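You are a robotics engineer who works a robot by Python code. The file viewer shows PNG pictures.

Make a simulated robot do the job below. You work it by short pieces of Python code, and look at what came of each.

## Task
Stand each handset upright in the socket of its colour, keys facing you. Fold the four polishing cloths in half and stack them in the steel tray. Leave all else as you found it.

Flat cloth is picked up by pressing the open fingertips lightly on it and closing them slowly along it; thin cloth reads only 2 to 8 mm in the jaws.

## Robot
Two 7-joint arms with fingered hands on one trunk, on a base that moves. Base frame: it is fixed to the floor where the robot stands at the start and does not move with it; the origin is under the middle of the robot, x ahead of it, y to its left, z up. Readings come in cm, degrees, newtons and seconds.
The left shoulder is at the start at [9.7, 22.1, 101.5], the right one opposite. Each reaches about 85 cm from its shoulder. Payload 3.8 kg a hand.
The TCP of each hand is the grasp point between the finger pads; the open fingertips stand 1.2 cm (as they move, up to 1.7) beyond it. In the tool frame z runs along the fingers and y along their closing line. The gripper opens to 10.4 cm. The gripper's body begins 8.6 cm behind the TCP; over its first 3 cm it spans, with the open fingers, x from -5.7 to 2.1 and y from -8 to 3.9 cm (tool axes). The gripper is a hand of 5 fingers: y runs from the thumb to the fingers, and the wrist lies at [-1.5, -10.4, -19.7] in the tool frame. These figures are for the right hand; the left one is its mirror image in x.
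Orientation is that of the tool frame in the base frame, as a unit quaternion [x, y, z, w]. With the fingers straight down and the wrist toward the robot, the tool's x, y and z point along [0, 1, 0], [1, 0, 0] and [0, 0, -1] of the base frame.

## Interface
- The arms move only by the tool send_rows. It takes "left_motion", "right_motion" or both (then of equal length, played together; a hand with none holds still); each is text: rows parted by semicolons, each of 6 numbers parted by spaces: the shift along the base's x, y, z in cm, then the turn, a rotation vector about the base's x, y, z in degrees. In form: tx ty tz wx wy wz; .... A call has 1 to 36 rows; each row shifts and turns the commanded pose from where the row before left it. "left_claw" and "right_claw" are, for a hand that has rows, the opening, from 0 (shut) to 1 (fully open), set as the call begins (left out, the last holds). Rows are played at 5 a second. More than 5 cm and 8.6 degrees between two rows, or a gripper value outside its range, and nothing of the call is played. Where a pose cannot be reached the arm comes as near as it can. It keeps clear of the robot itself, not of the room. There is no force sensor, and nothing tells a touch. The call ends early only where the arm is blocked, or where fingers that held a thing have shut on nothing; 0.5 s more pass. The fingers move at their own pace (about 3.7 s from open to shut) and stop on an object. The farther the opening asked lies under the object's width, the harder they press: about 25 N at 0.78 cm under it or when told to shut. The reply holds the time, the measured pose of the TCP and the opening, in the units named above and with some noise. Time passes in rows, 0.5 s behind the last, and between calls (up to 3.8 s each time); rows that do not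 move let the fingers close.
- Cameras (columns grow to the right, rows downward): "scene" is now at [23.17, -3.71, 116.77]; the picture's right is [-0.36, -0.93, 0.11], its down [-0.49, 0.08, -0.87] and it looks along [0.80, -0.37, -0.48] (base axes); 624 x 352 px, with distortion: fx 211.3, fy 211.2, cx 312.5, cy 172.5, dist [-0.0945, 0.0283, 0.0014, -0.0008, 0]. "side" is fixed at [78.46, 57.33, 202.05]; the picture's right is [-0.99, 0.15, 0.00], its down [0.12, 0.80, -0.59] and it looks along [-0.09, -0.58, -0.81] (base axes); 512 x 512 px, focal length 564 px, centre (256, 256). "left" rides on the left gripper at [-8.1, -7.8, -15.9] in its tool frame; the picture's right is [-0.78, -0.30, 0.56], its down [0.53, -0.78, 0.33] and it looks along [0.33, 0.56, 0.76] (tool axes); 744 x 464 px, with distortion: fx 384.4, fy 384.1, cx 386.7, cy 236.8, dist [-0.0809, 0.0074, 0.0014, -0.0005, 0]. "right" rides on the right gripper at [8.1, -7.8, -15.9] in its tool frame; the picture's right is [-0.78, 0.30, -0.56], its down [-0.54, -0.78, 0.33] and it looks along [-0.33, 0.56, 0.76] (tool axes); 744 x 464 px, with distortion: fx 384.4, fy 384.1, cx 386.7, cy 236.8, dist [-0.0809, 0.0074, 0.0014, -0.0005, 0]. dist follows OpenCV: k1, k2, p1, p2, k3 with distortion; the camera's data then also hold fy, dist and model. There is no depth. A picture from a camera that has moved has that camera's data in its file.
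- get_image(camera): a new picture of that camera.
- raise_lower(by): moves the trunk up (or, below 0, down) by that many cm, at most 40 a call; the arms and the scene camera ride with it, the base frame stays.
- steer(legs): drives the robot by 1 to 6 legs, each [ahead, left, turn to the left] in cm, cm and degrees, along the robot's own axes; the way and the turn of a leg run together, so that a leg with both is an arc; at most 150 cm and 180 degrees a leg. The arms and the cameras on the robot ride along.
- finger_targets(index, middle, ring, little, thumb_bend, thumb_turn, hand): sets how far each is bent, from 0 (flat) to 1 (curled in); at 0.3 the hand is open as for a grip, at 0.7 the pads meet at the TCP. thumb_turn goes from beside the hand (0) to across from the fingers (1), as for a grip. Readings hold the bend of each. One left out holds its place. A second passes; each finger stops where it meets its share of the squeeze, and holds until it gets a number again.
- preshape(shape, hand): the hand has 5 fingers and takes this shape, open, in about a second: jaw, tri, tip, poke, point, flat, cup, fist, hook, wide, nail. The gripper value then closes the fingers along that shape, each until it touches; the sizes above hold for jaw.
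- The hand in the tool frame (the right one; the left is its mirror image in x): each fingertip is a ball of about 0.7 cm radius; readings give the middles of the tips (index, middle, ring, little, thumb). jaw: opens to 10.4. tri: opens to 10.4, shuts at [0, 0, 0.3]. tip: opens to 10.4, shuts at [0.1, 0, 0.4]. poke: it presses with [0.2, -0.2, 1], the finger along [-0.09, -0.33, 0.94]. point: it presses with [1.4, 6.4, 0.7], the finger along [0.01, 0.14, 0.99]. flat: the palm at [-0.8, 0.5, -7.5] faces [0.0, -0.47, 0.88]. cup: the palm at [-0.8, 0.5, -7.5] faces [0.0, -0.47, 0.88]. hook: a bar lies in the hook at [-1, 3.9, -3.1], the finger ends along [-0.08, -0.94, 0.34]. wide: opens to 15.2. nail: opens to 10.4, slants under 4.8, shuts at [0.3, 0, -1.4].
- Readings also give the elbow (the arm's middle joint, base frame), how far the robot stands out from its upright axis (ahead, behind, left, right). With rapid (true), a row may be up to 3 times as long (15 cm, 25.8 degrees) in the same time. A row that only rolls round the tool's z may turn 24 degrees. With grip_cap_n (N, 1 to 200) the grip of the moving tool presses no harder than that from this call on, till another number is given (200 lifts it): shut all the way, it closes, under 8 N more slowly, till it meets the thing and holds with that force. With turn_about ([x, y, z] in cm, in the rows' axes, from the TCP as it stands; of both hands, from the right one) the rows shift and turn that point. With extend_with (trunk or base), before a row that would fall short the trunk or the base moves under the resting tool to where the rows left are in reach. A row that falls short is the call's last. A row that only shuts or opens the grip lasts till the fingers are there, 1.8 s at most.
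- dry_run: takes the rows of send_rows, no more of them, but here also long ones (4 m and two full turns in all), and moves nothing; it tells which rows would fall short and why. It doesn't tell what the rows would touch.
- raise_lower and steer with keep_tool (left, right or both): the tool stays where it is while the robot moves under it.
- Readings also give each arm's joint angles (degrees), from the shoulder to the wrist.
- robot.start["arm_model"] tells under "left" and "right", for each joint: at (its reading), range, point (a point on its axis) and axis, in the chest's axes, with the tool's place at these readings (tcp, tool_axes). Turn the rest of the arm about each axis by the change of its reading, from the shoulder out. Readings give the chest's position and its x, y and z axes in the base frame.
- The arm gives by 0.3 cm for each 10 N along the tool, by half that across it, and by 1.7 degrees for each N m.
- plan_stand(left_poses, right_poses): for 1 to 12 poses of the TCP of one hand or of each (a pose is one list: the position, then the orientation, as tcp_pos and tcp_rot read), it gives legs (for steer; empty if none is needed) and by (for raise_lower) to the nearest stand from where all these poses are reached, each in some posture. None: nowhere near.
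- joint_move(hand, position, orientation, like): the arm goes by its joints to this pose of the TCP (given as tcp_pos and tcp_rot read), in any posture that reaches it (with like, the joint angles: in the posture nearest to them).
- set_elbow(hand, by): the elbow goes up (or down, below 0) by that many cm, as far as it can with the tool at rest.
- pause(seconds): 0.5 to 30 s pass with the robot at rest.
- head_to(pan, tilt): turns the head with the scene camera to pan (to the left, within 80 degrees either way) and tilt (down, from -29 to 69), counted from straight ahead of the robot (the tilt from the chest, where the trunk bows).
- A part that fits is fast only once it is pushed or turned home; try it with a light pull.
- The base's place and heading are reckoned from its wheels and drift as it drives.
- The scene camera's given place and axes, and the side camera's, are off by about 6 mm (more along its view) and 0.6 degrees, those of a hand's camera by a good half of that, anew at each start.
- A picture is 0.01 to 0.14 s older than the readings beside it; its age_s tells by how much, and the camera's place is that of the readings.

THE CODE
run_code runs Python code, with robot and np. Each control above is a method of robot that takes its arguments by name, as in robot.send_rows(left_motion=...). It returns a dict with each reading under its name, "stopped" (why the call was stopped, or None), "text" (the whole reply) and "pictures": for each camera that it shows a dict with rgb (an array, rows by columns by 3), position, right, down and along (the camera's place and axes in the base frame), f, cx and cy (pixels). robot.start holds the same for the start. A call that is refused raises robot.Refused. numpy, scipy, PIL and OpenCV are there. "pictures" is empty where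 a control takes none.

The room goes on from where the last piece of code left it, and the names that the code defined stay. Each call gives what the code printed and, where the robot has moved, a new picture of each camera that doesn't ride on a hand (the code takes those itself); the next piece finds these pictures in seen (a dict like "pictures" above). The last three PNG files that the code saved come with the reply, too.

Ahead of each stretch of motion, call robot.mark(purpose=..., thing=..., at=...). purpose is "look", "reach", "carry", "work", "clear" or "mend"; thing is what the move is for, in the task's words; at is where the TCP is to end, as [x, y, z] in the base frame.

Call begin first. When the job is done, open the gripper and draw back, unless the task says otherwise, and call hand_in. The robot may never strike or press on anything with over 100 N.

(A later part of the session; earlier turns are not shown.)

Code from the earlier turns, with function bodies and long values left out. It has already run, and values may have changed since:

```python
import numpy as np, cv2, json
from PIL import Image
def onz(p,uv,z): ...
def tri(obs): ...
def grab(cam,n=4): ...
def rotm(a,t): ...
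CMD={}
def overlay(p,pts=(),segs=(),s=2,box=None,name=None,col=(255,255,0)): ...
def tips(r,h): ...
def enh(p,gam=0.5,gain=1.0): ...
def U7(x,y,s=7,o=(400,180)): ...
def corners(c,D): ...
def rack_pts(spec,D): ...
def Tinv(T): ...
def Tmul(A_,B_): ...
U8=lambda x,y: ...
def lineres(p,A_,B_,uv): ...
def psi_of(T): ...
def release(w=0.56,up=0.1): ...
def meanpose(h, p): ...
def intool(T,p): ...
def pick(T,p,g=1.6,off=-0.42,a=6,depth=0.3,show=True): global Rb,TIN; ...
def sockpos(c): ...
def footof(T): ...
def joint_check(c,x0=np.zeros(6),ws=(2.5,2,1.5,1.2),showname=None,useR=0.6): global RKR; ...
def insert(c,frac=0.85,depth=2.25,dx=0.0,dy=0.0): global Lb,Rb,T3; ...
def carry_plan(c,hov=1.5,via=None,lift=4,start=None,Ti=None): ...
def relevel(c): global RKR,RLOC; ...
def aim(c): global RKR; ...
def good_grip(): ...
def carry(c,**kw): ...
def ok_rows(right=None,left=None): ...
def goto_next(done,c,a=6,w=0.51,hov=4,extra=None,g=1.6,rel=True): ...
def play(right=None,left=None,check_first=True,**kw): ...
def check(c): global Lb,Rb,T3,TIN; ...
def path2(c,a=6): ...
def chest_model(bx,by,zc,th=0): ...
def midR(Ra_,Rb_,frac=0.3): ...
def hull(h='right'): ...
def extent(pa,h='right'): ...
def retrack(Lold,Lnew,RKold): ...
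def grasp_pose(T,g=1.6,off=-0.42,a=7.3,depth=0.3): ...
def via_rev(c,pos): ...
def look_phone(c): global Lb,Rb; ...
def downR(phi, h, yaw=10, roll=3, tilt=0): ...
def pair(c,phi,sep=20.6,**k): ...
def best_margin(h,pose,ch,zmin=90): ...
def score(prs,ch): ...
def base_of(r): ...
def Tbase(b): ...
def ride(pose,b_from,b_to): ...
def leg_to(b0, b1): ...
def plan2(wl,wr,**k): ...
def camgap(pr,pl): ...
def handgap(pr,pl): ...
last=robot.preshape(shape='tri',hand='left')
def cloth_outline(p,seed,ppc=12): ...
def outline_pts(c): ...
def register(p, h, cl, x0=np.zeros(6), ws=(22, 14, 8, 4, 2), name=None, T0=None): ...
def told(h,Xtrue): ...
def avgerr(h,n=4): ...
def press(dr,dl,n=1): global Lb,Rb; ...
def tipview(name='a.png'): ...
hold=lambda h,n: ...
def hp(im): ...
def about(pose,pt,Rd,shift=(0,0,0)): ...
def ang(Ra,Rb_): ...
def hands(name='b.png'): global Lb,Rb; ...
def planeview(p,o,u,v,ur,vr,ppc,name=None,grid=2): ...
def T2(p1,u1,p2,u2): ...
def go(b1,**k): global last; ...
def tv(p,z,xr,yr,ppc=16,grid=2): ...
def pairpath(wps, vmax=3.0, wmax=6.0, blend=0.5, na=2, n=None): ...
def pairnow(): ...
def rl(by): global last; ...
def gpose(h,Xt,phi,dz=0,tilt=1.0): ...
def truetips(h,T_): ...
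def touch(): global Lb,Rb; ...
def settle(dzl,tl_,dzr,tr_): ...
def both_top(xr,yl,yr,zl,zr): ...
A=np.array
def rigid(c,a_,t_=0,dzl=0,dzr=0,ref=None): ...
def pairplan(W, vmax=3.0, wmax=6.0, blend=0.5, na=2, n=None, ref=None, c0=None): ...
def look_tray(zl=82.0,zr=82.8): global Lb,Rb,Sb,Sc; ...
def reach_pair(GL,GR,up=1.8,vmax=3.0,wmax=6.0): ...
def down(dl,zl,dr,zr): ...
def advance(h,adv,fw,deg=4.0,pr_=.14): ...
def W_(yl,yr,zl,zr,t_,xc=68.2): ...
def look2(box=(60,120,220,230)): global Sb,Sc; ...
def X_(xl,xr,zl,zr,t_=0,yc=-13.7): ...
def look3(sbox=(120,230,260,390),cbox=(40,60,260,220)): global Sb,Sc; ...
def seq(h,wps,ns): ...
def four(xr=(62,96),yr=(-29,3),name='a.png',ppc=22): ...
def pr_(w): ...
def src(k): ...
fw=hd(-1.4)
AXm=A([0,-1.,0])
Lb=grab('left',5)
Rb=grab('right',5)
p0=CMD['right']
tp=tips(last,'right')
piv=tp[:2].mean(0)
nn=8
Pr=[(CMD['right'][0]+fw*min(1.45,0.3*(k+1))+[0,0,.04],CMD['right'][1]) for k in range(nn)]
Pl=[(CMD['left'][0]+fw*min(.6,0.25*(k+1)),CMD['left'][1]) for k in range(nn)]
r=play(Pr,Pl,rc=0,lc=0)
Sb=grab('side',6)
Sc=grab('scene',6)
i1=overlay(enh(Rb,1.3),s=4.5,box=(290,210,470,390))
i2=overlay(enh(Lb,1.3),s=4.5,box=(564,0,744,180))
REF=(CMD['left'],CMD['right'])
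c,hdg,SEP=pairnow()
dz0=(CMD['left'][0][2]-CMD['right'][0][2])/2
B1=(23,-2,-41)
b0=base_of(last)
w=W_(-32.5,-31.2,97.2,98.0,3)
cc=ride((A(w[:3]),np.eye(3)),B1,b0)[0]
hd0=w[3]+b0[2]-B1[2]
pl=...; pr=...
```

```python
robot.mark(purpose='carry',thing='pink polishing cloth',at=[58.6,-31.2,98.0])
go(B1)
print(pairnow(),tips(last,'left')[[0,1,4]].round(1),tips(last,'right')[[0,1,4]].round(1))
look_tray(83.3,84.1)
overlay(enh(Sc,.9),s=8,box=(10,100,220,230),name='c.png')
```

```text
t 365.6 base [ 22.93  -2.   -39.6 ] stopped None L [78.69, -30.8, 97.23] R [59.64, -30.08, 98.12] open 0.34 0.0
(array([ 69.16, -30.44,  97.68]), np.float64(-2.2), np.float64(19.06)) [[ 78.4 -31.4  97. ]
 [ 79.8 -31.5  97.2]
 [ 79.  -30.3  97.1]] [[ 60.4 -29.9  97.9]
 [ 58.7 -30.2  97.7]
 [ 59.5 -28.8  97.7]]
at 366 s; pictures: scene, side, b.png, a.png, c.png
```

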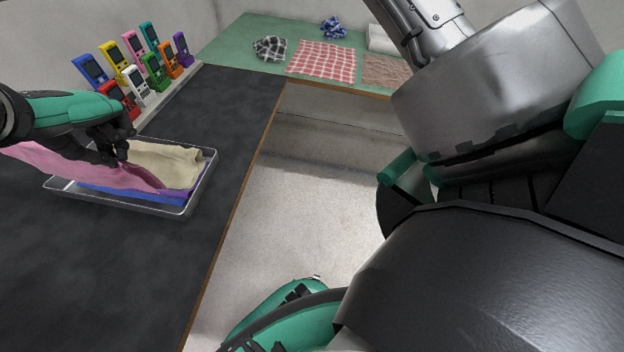

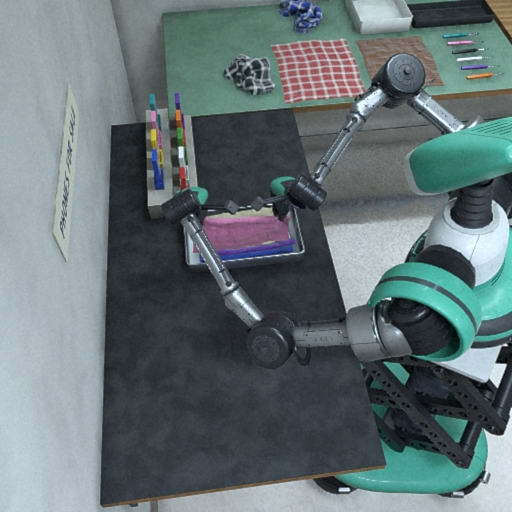

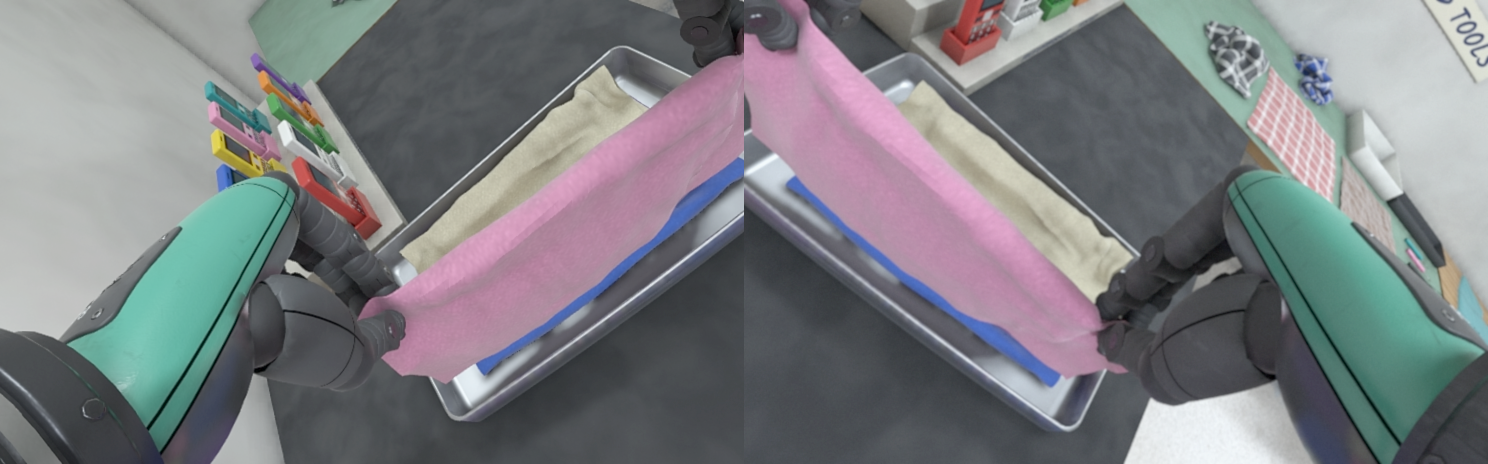

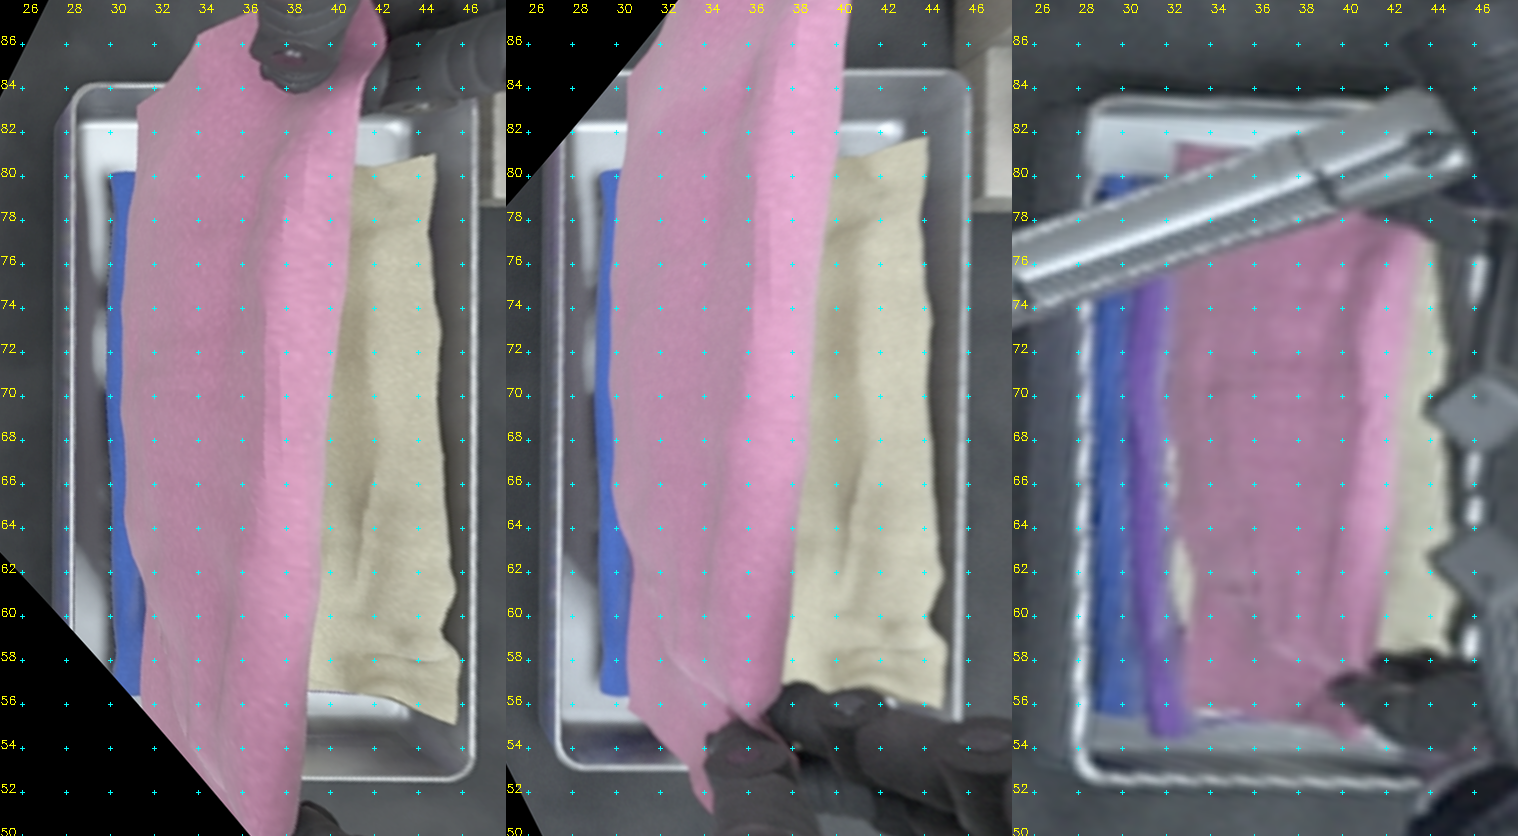

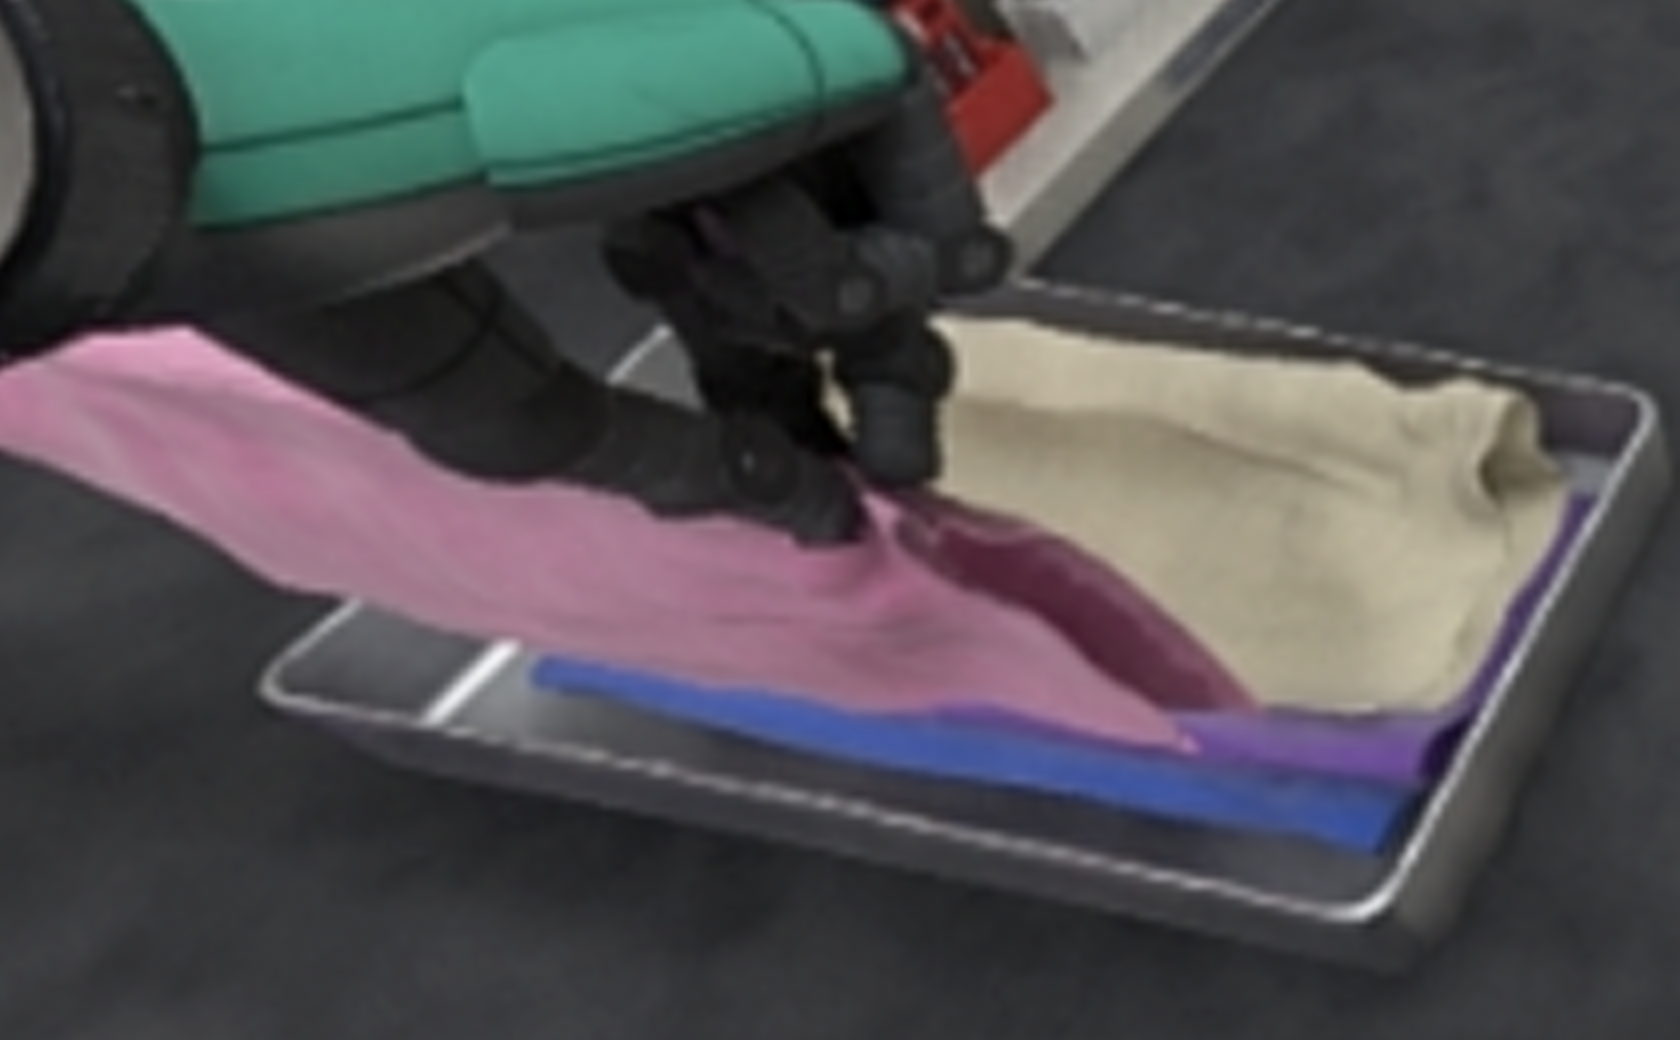

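```python
print('L',tri([(Lb,(446,386)),(Sc,(43.75,172.9))]))
print('R',tri([(Rb,(326,373)),(Sc,(160,194))]))
for z in(86,86.5,87,87.5,88): print(z,onz(Sc,(10+1262/8,100+708/8),z).round(1),onz(Lb,(560,312),z).round(1),onz(Rb,(170,280),z).round(1))
print('cream L fold corner',tri([(Lb,(400,252)),(Rb,(922-744,81))]),'R',tri([(Lb,(604,65)),(Sc,(10+1525/8,100+390/8))]))
i1=overlay(enh(Lb,.9),s=4,box=(370,220,560,430));i2=overlay(enh(Rb,.9),s=4,box=(230,220,420,430))
Image.fromarray(np.hstack([i1,i2])).save('b.png');overlay(enh(Sb,1.0),s=10,box=(180,195,310,275),name='a.png')
```

```text
L (array([ 81.45, -29.16,  88.08]), [array([1.5, 2.4]), array([ 0.6, -0.8])])
R (array([ 57.21, -29.43,  88.22]), [array([-0.9,  1.2]), array([ 0.2, -0.5])])
86 [ 58.  -31.7  86. ] [ 72.7 -29.6  86. ] [ 69.3 -29.   86. ]
86.5 [ 57.7 -31.5  86.5] [ 72.7 -29.4  86.5] [ 69.2 -28.8  86.5]
87 [ 57.3 -31.3  87. ] [ 72.6 -29.2  87. ] [ 69.2 -28.7  87. ]
87.5 [ 56.9 -31.1  87.5] [ 72.6 -29.1  87.5] [ 69.1 -28.5  87.5]
88 [ 56.5 -30.9  88. ] [ 72.6 -28.9  88. ] [ 69.  -28.3  88. ]
cream L fold corner (array([ 79.44, -40.51,  88.32]), [array([-0.1, -0.1]), array([-0.1,  0.1])]) R (array([ 56.52, -43.51,  85.7 ]), [array([0., 0.]), array([ 0., -0.])])
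at 366 s; pictures: b.png, a.png
```

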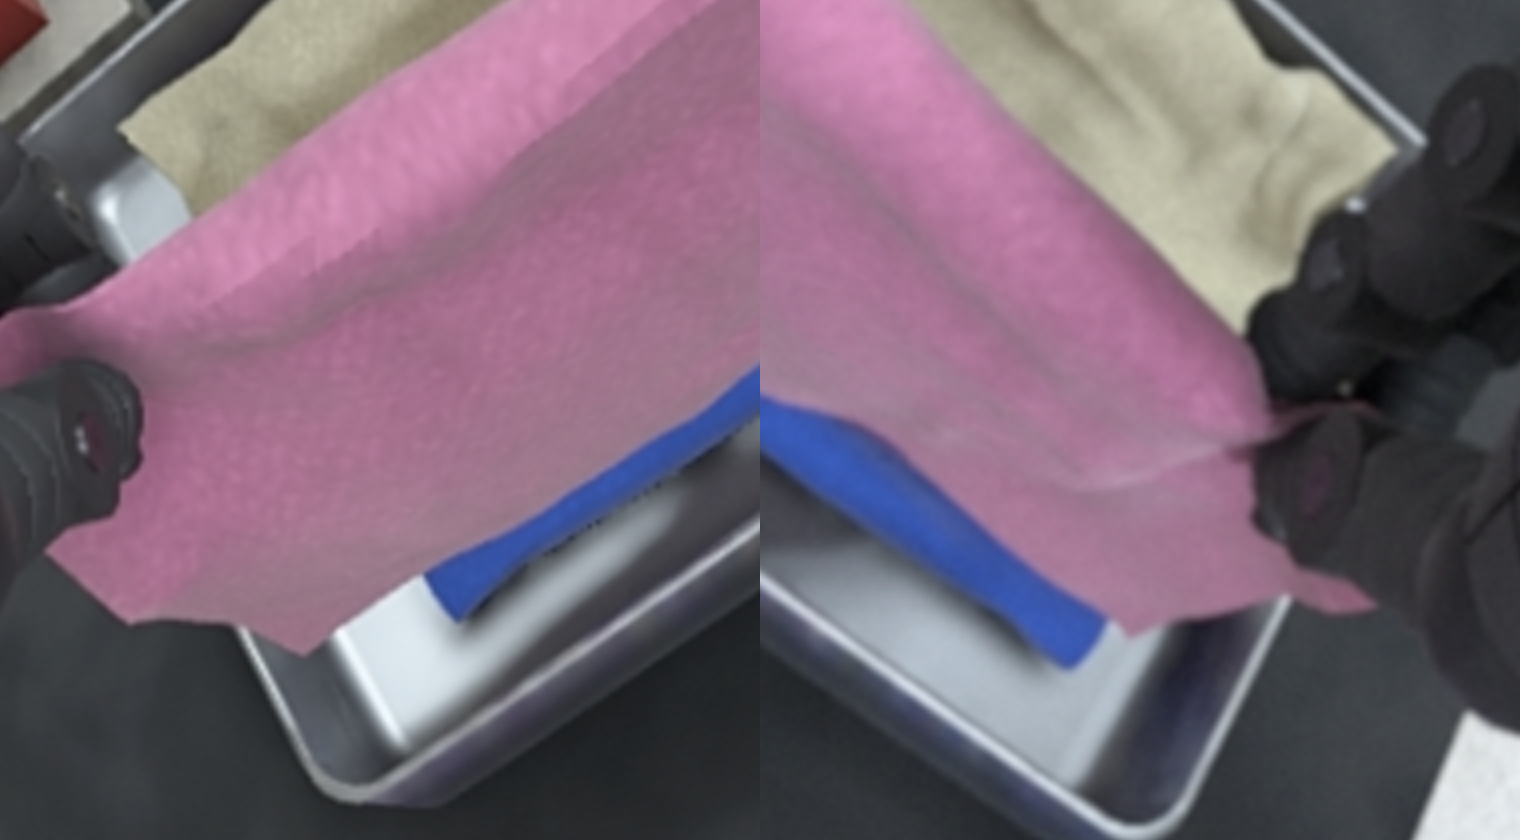

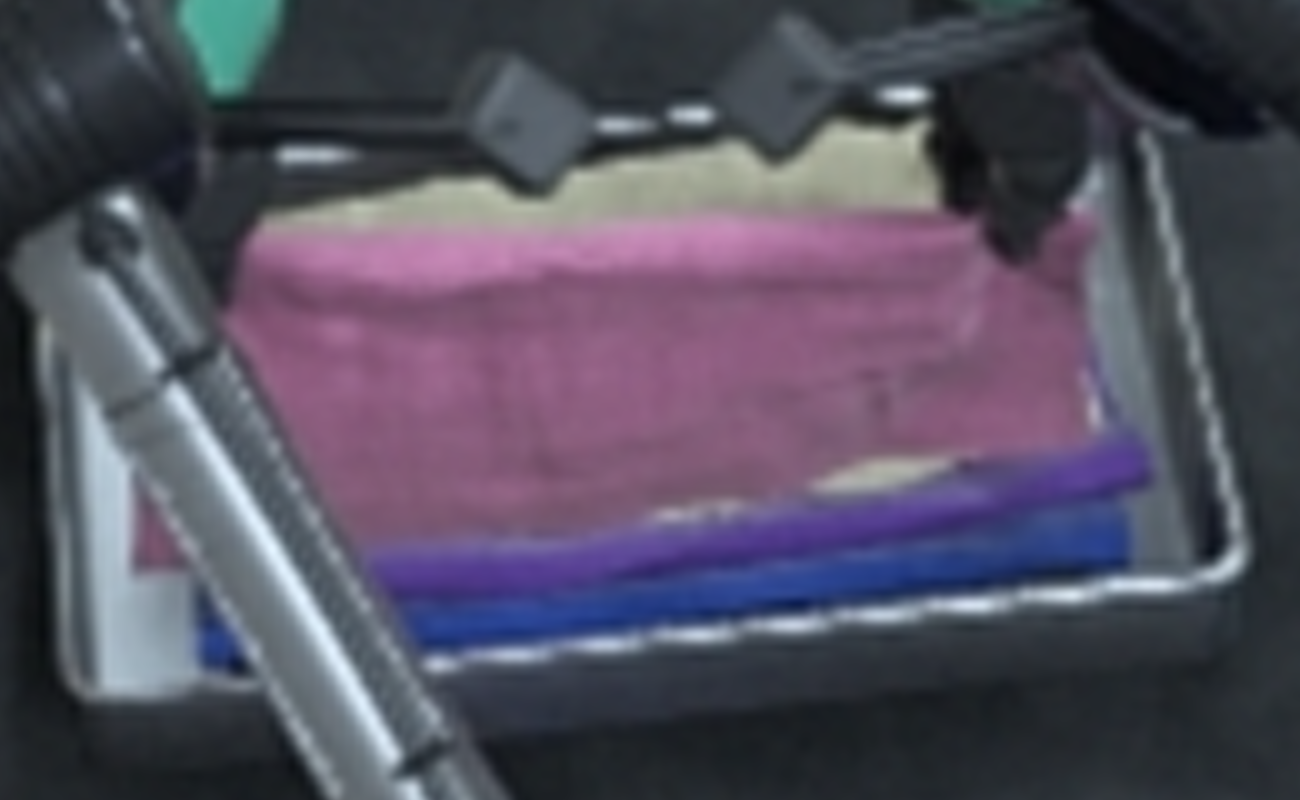

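```python
REF=(CMD['left'],CMD['right']);c,hdg,SEP=pairnow();dz0=(CMD['left'][0][2]-CMD['right'][0][2])/2
XC=68.3
WA,WB,WC,WD=W_(-31.0,-29.8,94.3,95.1,-1,XC),W_(-32.6,-31.5,92.3,93.1,-2,XC),W_(-36.3,-35.7,88.9,89.8,-5,XC),W_(-40.3,-40.4,85.5,86.3,-8,XC)
pr,pl=pairplan([WA,WB,WC],c0=(*c,hdg,0,0,0),ref=REF,vmax=1.1,wmax=4,blend=.5)
print(len(pr),camgap(pr,pl));print(A([np.r_[q[0],p_[0]] for q,p_ in zip(pl,pr)]).round(1))
ch=chest_model(*base_of(last)[:2],113.7,base_of(last)[2])
print([score([pr_(w)],ch) for w in(WA,WB,WC,WD)])
if ok_rows(pr,pl):
    robot.mark(purpose='carry',thing='pink polishing cloth',at=[58.8,-40.4,86.3])
    play(pr,pl);look_tray(83.3,84.1);overlay(enh(Sc,.9),s=8,box=(20,110,220,230),name='c.png')
```

```text
13 6.311606197645247
[[ 78.6 -30.8  96.9  59.5 -30.   97.8]
 [ 78.4 -30.9  96.3  59.4 -30.   97.2]
 [ 78.1 -30.9  95.4  59.1 -29.9  96.2]
 [ 77.9 -31.1  94.4  58.9 -29.9  95.3]
 [ 77.8 -31.5  93.6  58.8 -30.4  94.4]
 [ 77.8 -32.1  92.9  58.8 -31.   93.7]
 [ 77.8 -32.8  92.1  58.8 -31.8  92.9]
 [ 77.8 -33.5  91.5  58.8 -32.5  92.3]
 [ 77.8 -34.2  90.8  58.8 -33.3  91.7]
 [ 77.8 -34.9  90.2  58.8 -34.1  91. ]
 [ 77.8 -35.6  89.5  58.8 -34.9  90.4]
 [ 77.8 -36.   89.1  58.8 -35.5  90. ]
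 [ 77.8 -36.3  88.9  58.8 -35.7  89.8]]
[[54, 25], [55, 25], [55, 29], [27, 28]]
t=369.1 right 13 rows; at [58.83, -35.84, 89.71] err [ 0.06 -0.1  -0.09] [-0.1 -0.1 -0.3] open 0.0 q [ 120.   16. -116.  106.   74.  -87.  131.]
t=369.1 left 13 rows; at [77.88, -36.38, 88.83] err [ 0.05 -0.12 -0.07] [-0.2 -0.3 -0.3] open 0.34 q [ 65.  15. -30.  66.  58. -82. -35.]
at 369 s; pictures: scene, side, b.png, a.png, c.png
```

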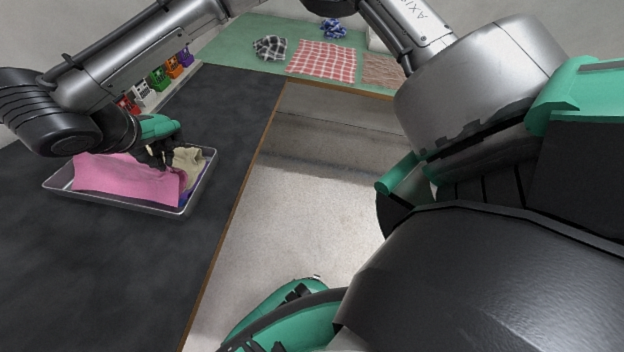

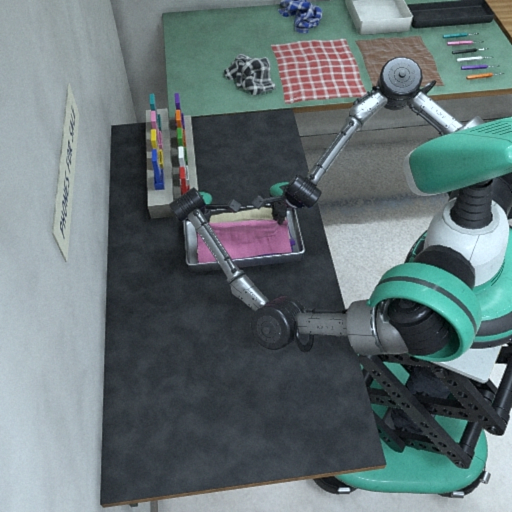

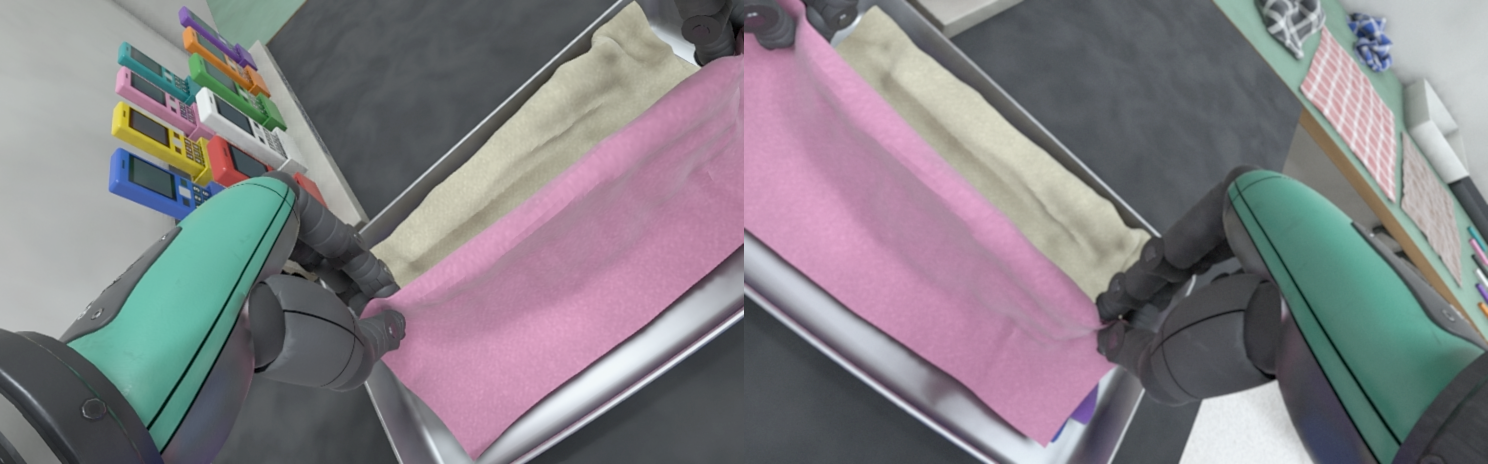

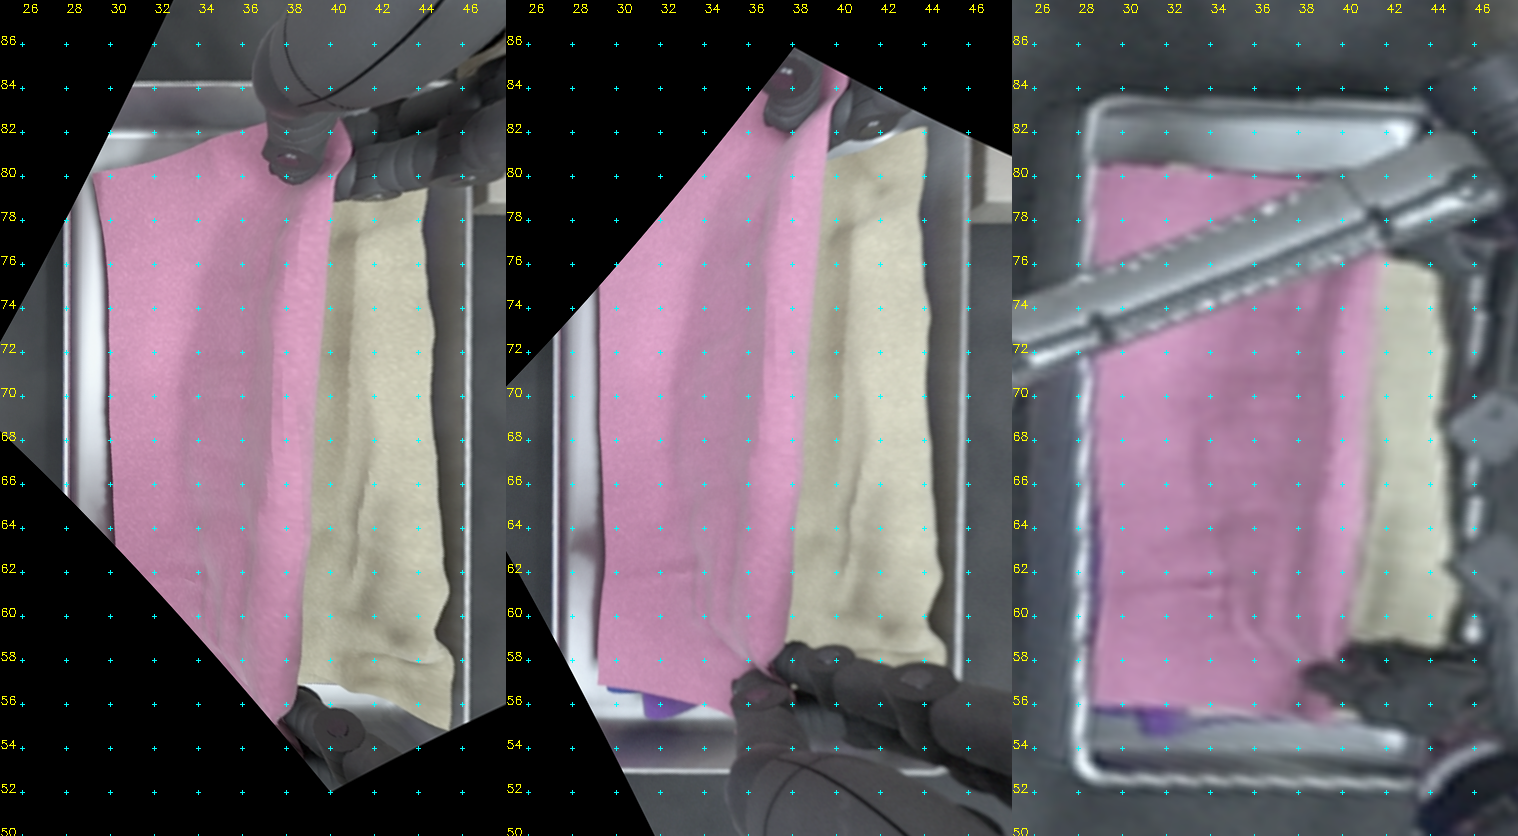

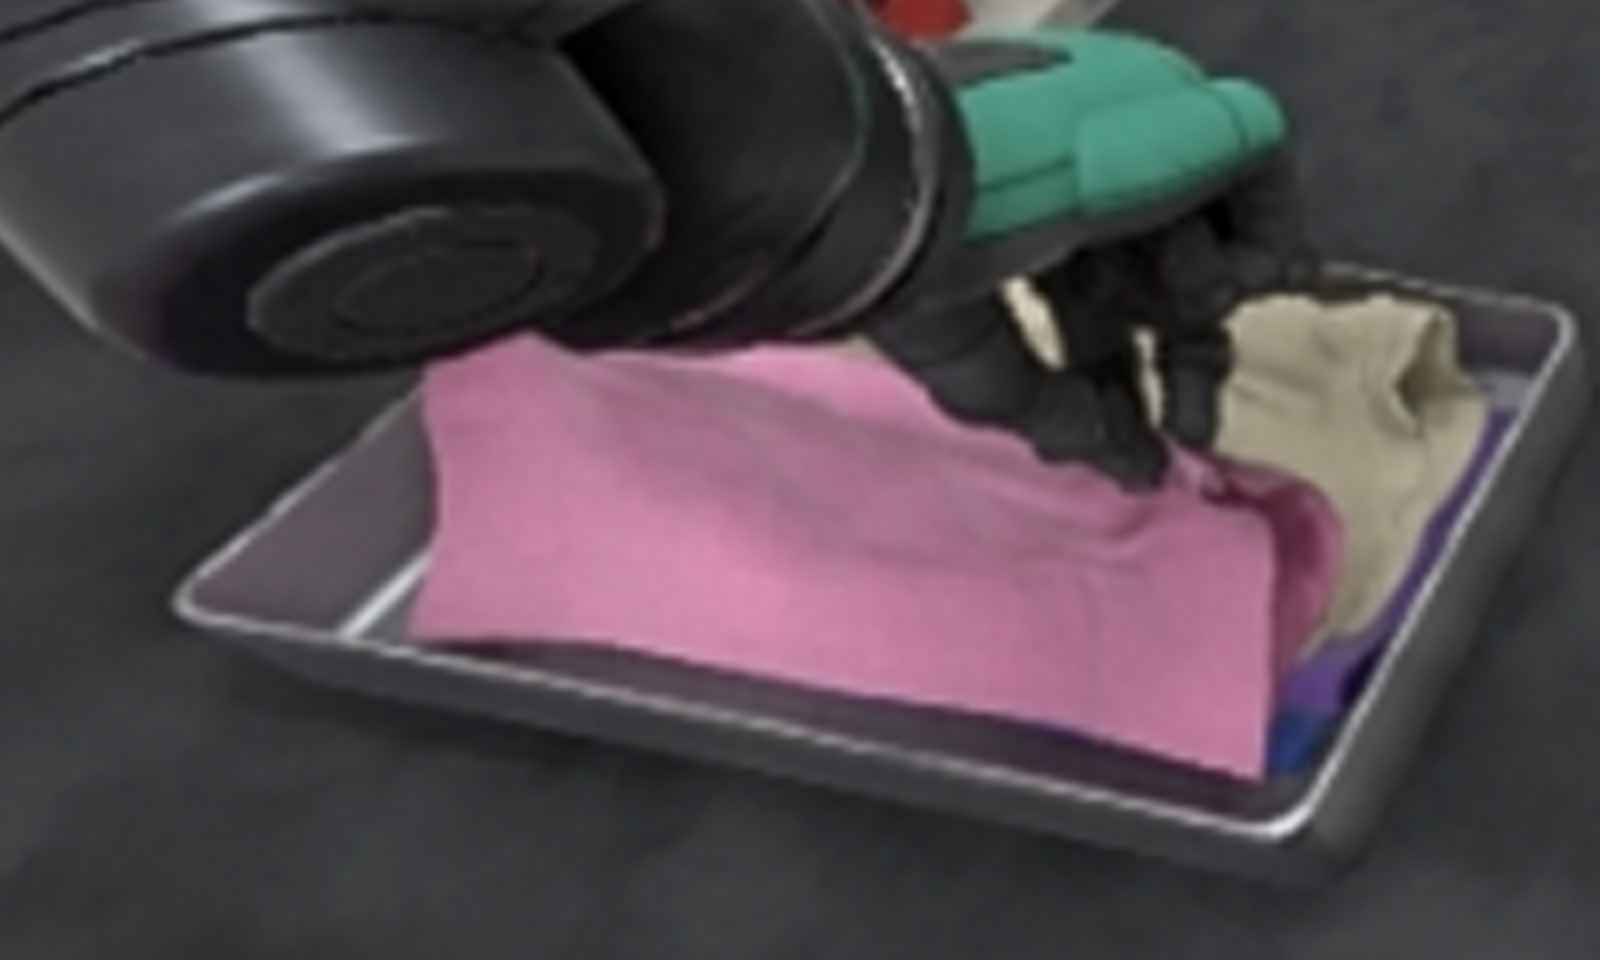

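```python
WD=W_(-40.7,-40.7,85.6,86.4,-8,XC)
pr,pl=pairplan([W_(-39.0,-38.8,87.3,88.1,-7,XC),WD],c0=WC,ref=REF,vmax=1.0,wmax=4,blend=.5)
print(len(pr),camgap(pr,pl))
if ok_rows(pr,pl):
    robot.mark(purpose='carry',thing='pink polishing cloth',at=[58.8,-40.7,86.4])
    play(pr,pl);look_tray(83.6,84.4);Sc=grab('scene',10);overlay(enh(Sc,.9),s=8,box=(20,110,220,230),name='c.png')
```

```text
9 6.311002256080721
t=371.4 right 9 rows; at [58.81, -40.92, 86.36] err [ 0.04 -0.16 -0.04] [ 0.   0.2 -0.1] open 0.0 q [ 116.   23. -119.  103.   70.  -79.  123.]
t=371.4 left 9 rows; at [77.85, -40.78, 85.55] err [ 0.02 -0.14 -0.05] [-0.2  0.1 -0.2] open 0.34 q [ 71.   6. -34.  48.  55. -76. -37.]
at 371 s; pictures: scene, side, b.png, a.png, c.png
```

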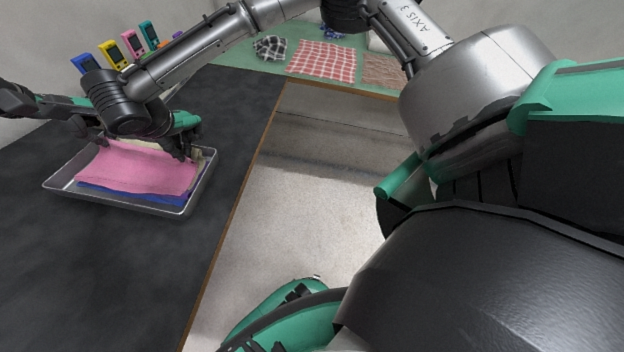

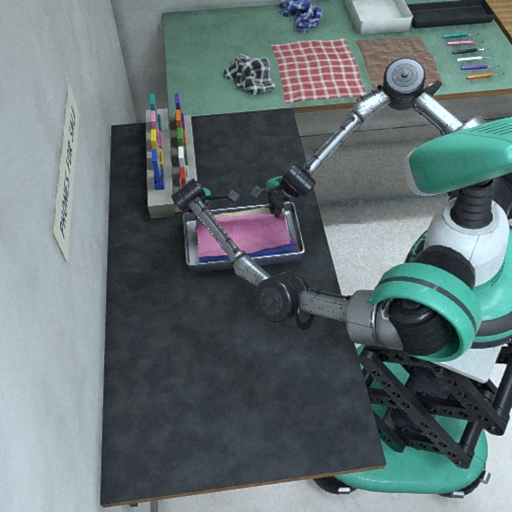

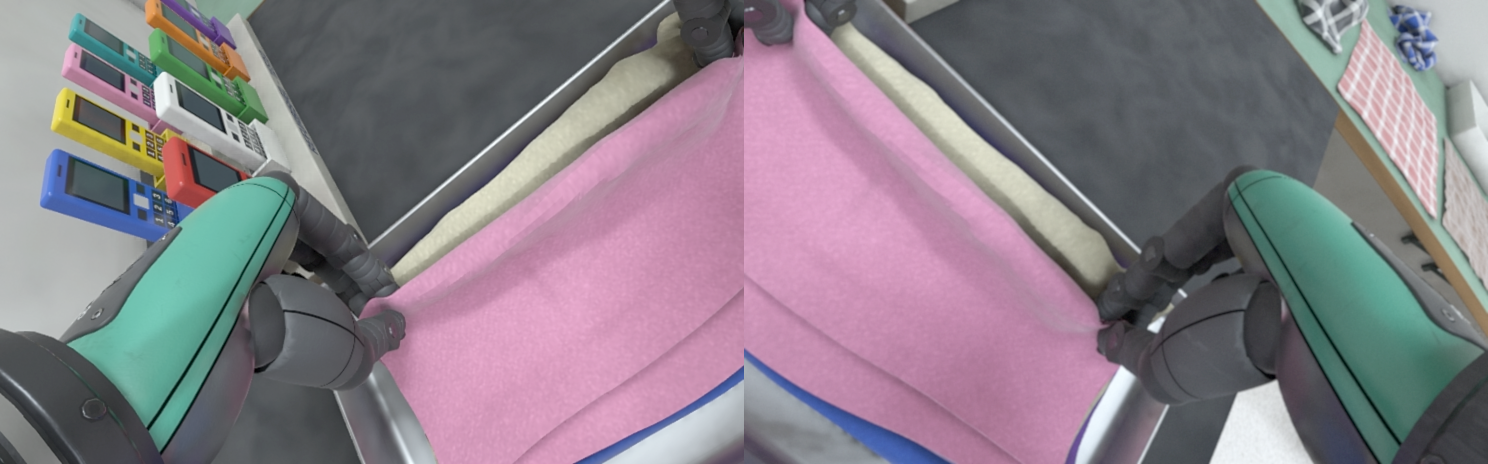

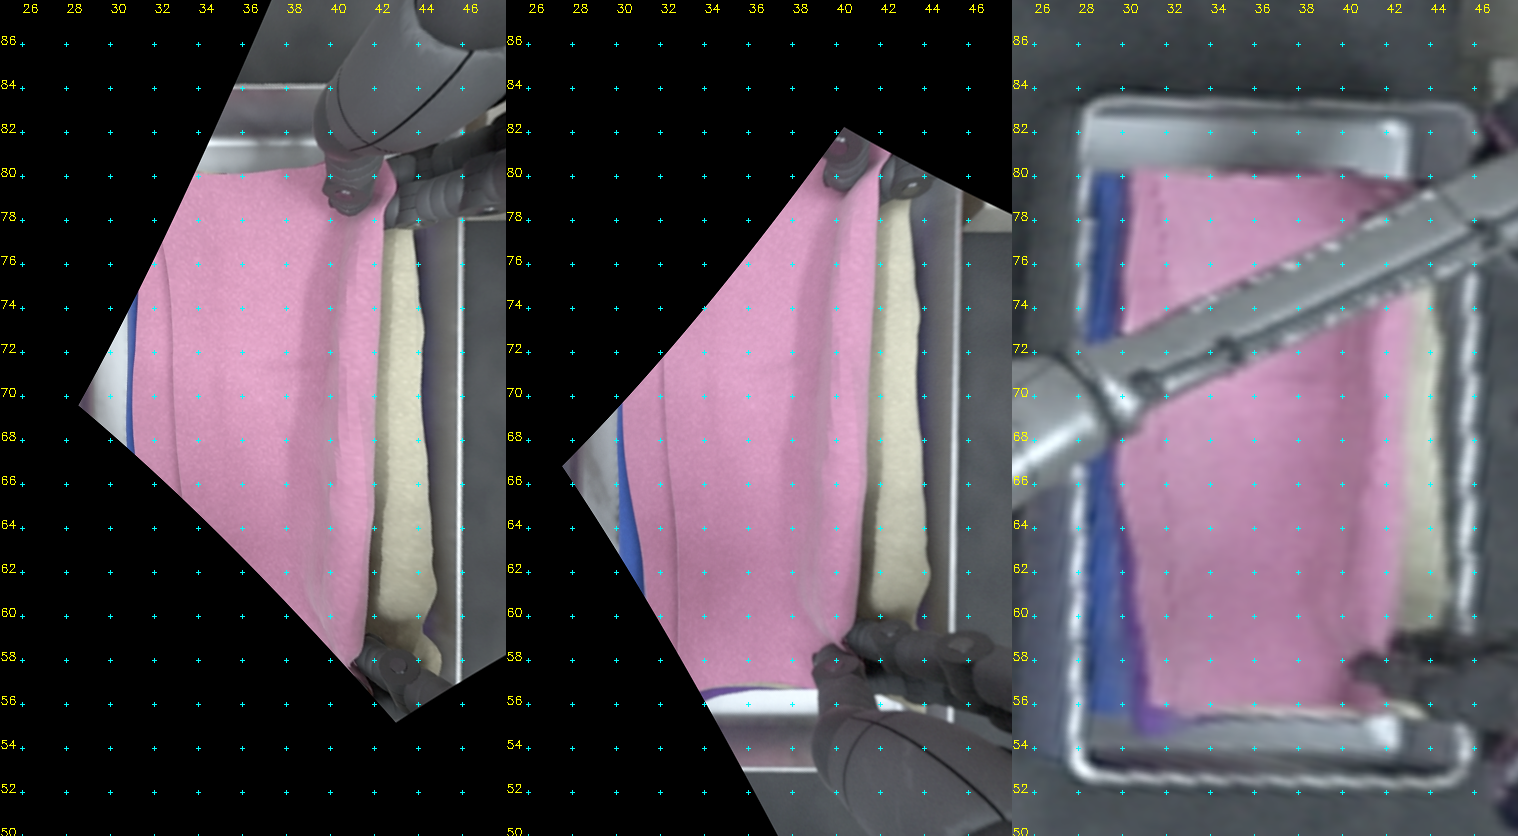

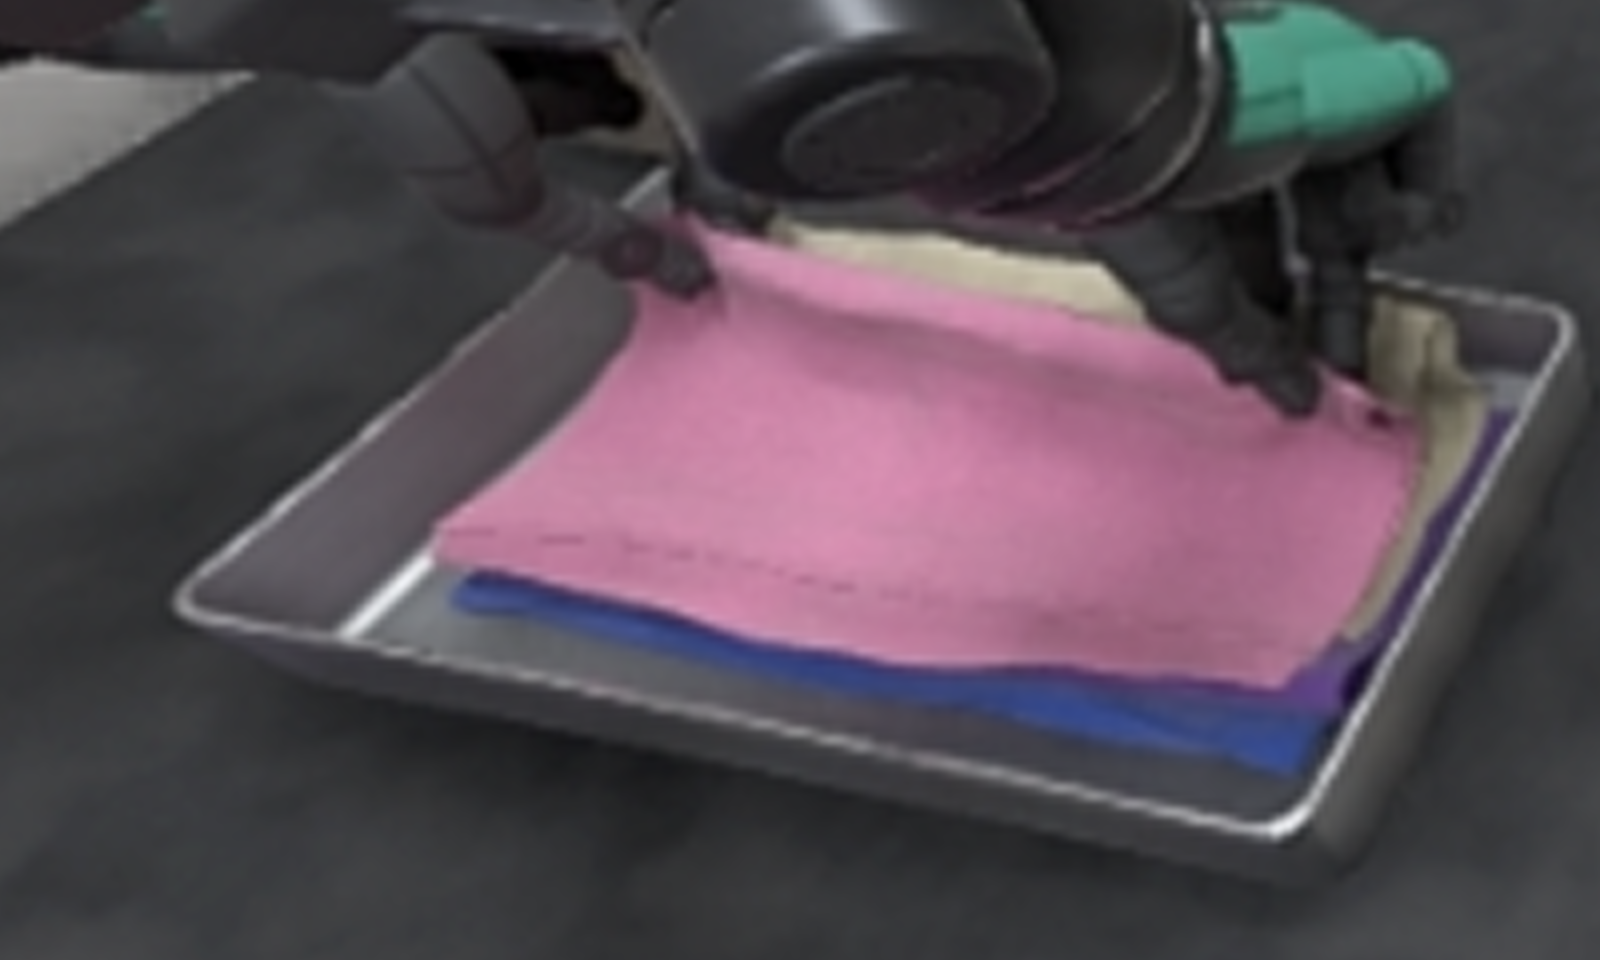

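```python
Sb=grab('side',12);Sc=grab('scene',12)
overlay(enh(Sb,1.1),s=13,box=(190,205,305,270),name='a.png')
i1=overlay(enh(Sc,1.1),s=16,box=(60,150,110,200));i2=overlay(enh(Sc,1.1),s=16,box=(160,155,210,205))
Image.fromarray(np.hstack([i1,i2])).save('c.png')
# edges seen by both hand cameras
for nm,ul,ur in(('top',[(520,458),(600,398),(680,340),(740,293)],[(10,285),(90,335),(170,388),(250,443)]),('bottom',[(585,460),(660,416),(735,372)],[(10,352),(90,398),(170,443)])):
    for z in(83,83.6,84.2): print(nm,z,[onz(Lb,u,z)[:2].round(1).tolist() for u in ul],[onz(Rb,u,z+.8)[:2].round(1).tolist() for u in ur])
```

```text
top 83 [[76.8, -32.4], [72.4, -32.8], [68.4, -33.0], [65.4, -33.2]] [[71.4, -32.0], [67.9, -32.4], [64.0, -32.7], [59.7, -32.8]]
top 83.6 [[76.6, -32.4], [72.3, -32.8], [68.5, -33.0], [65.6, -33.2]] [[71.2, -32.1], [67.8, -32.5], [64.0, -32.7], [59.9, -32.8]]
top 84.2 [[76.4, -32.4], [72.3, -32.8], [68.6, -33.0], [65.8, -33.2]] [[71.0, -32.1], [67.7, -32.5], [64.1, -32.7], [60.1, -32.8]]
bottom 83 [[74.4, -31.1], [70.9, -31.1], [67.6, -31.0]] [[69.5, -30.3], [66.1, -30.7], [62.5, -31.1]]
bottom 83.6 [[74.3, -31.1], [70.9, -31.2], [67.7, -31.1]] [[69.4, -30.4], [66.1, -30.8], [62.6, -31.1]]
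bottom 84.2 [[74.2, -31.2], [70.9, -31.2], [67.9, -31.1]] [[69.2, -30.4], [66.1, -30.8], [62.7, -31.2]]
at 371 s; pictures: a.png, c.png
```

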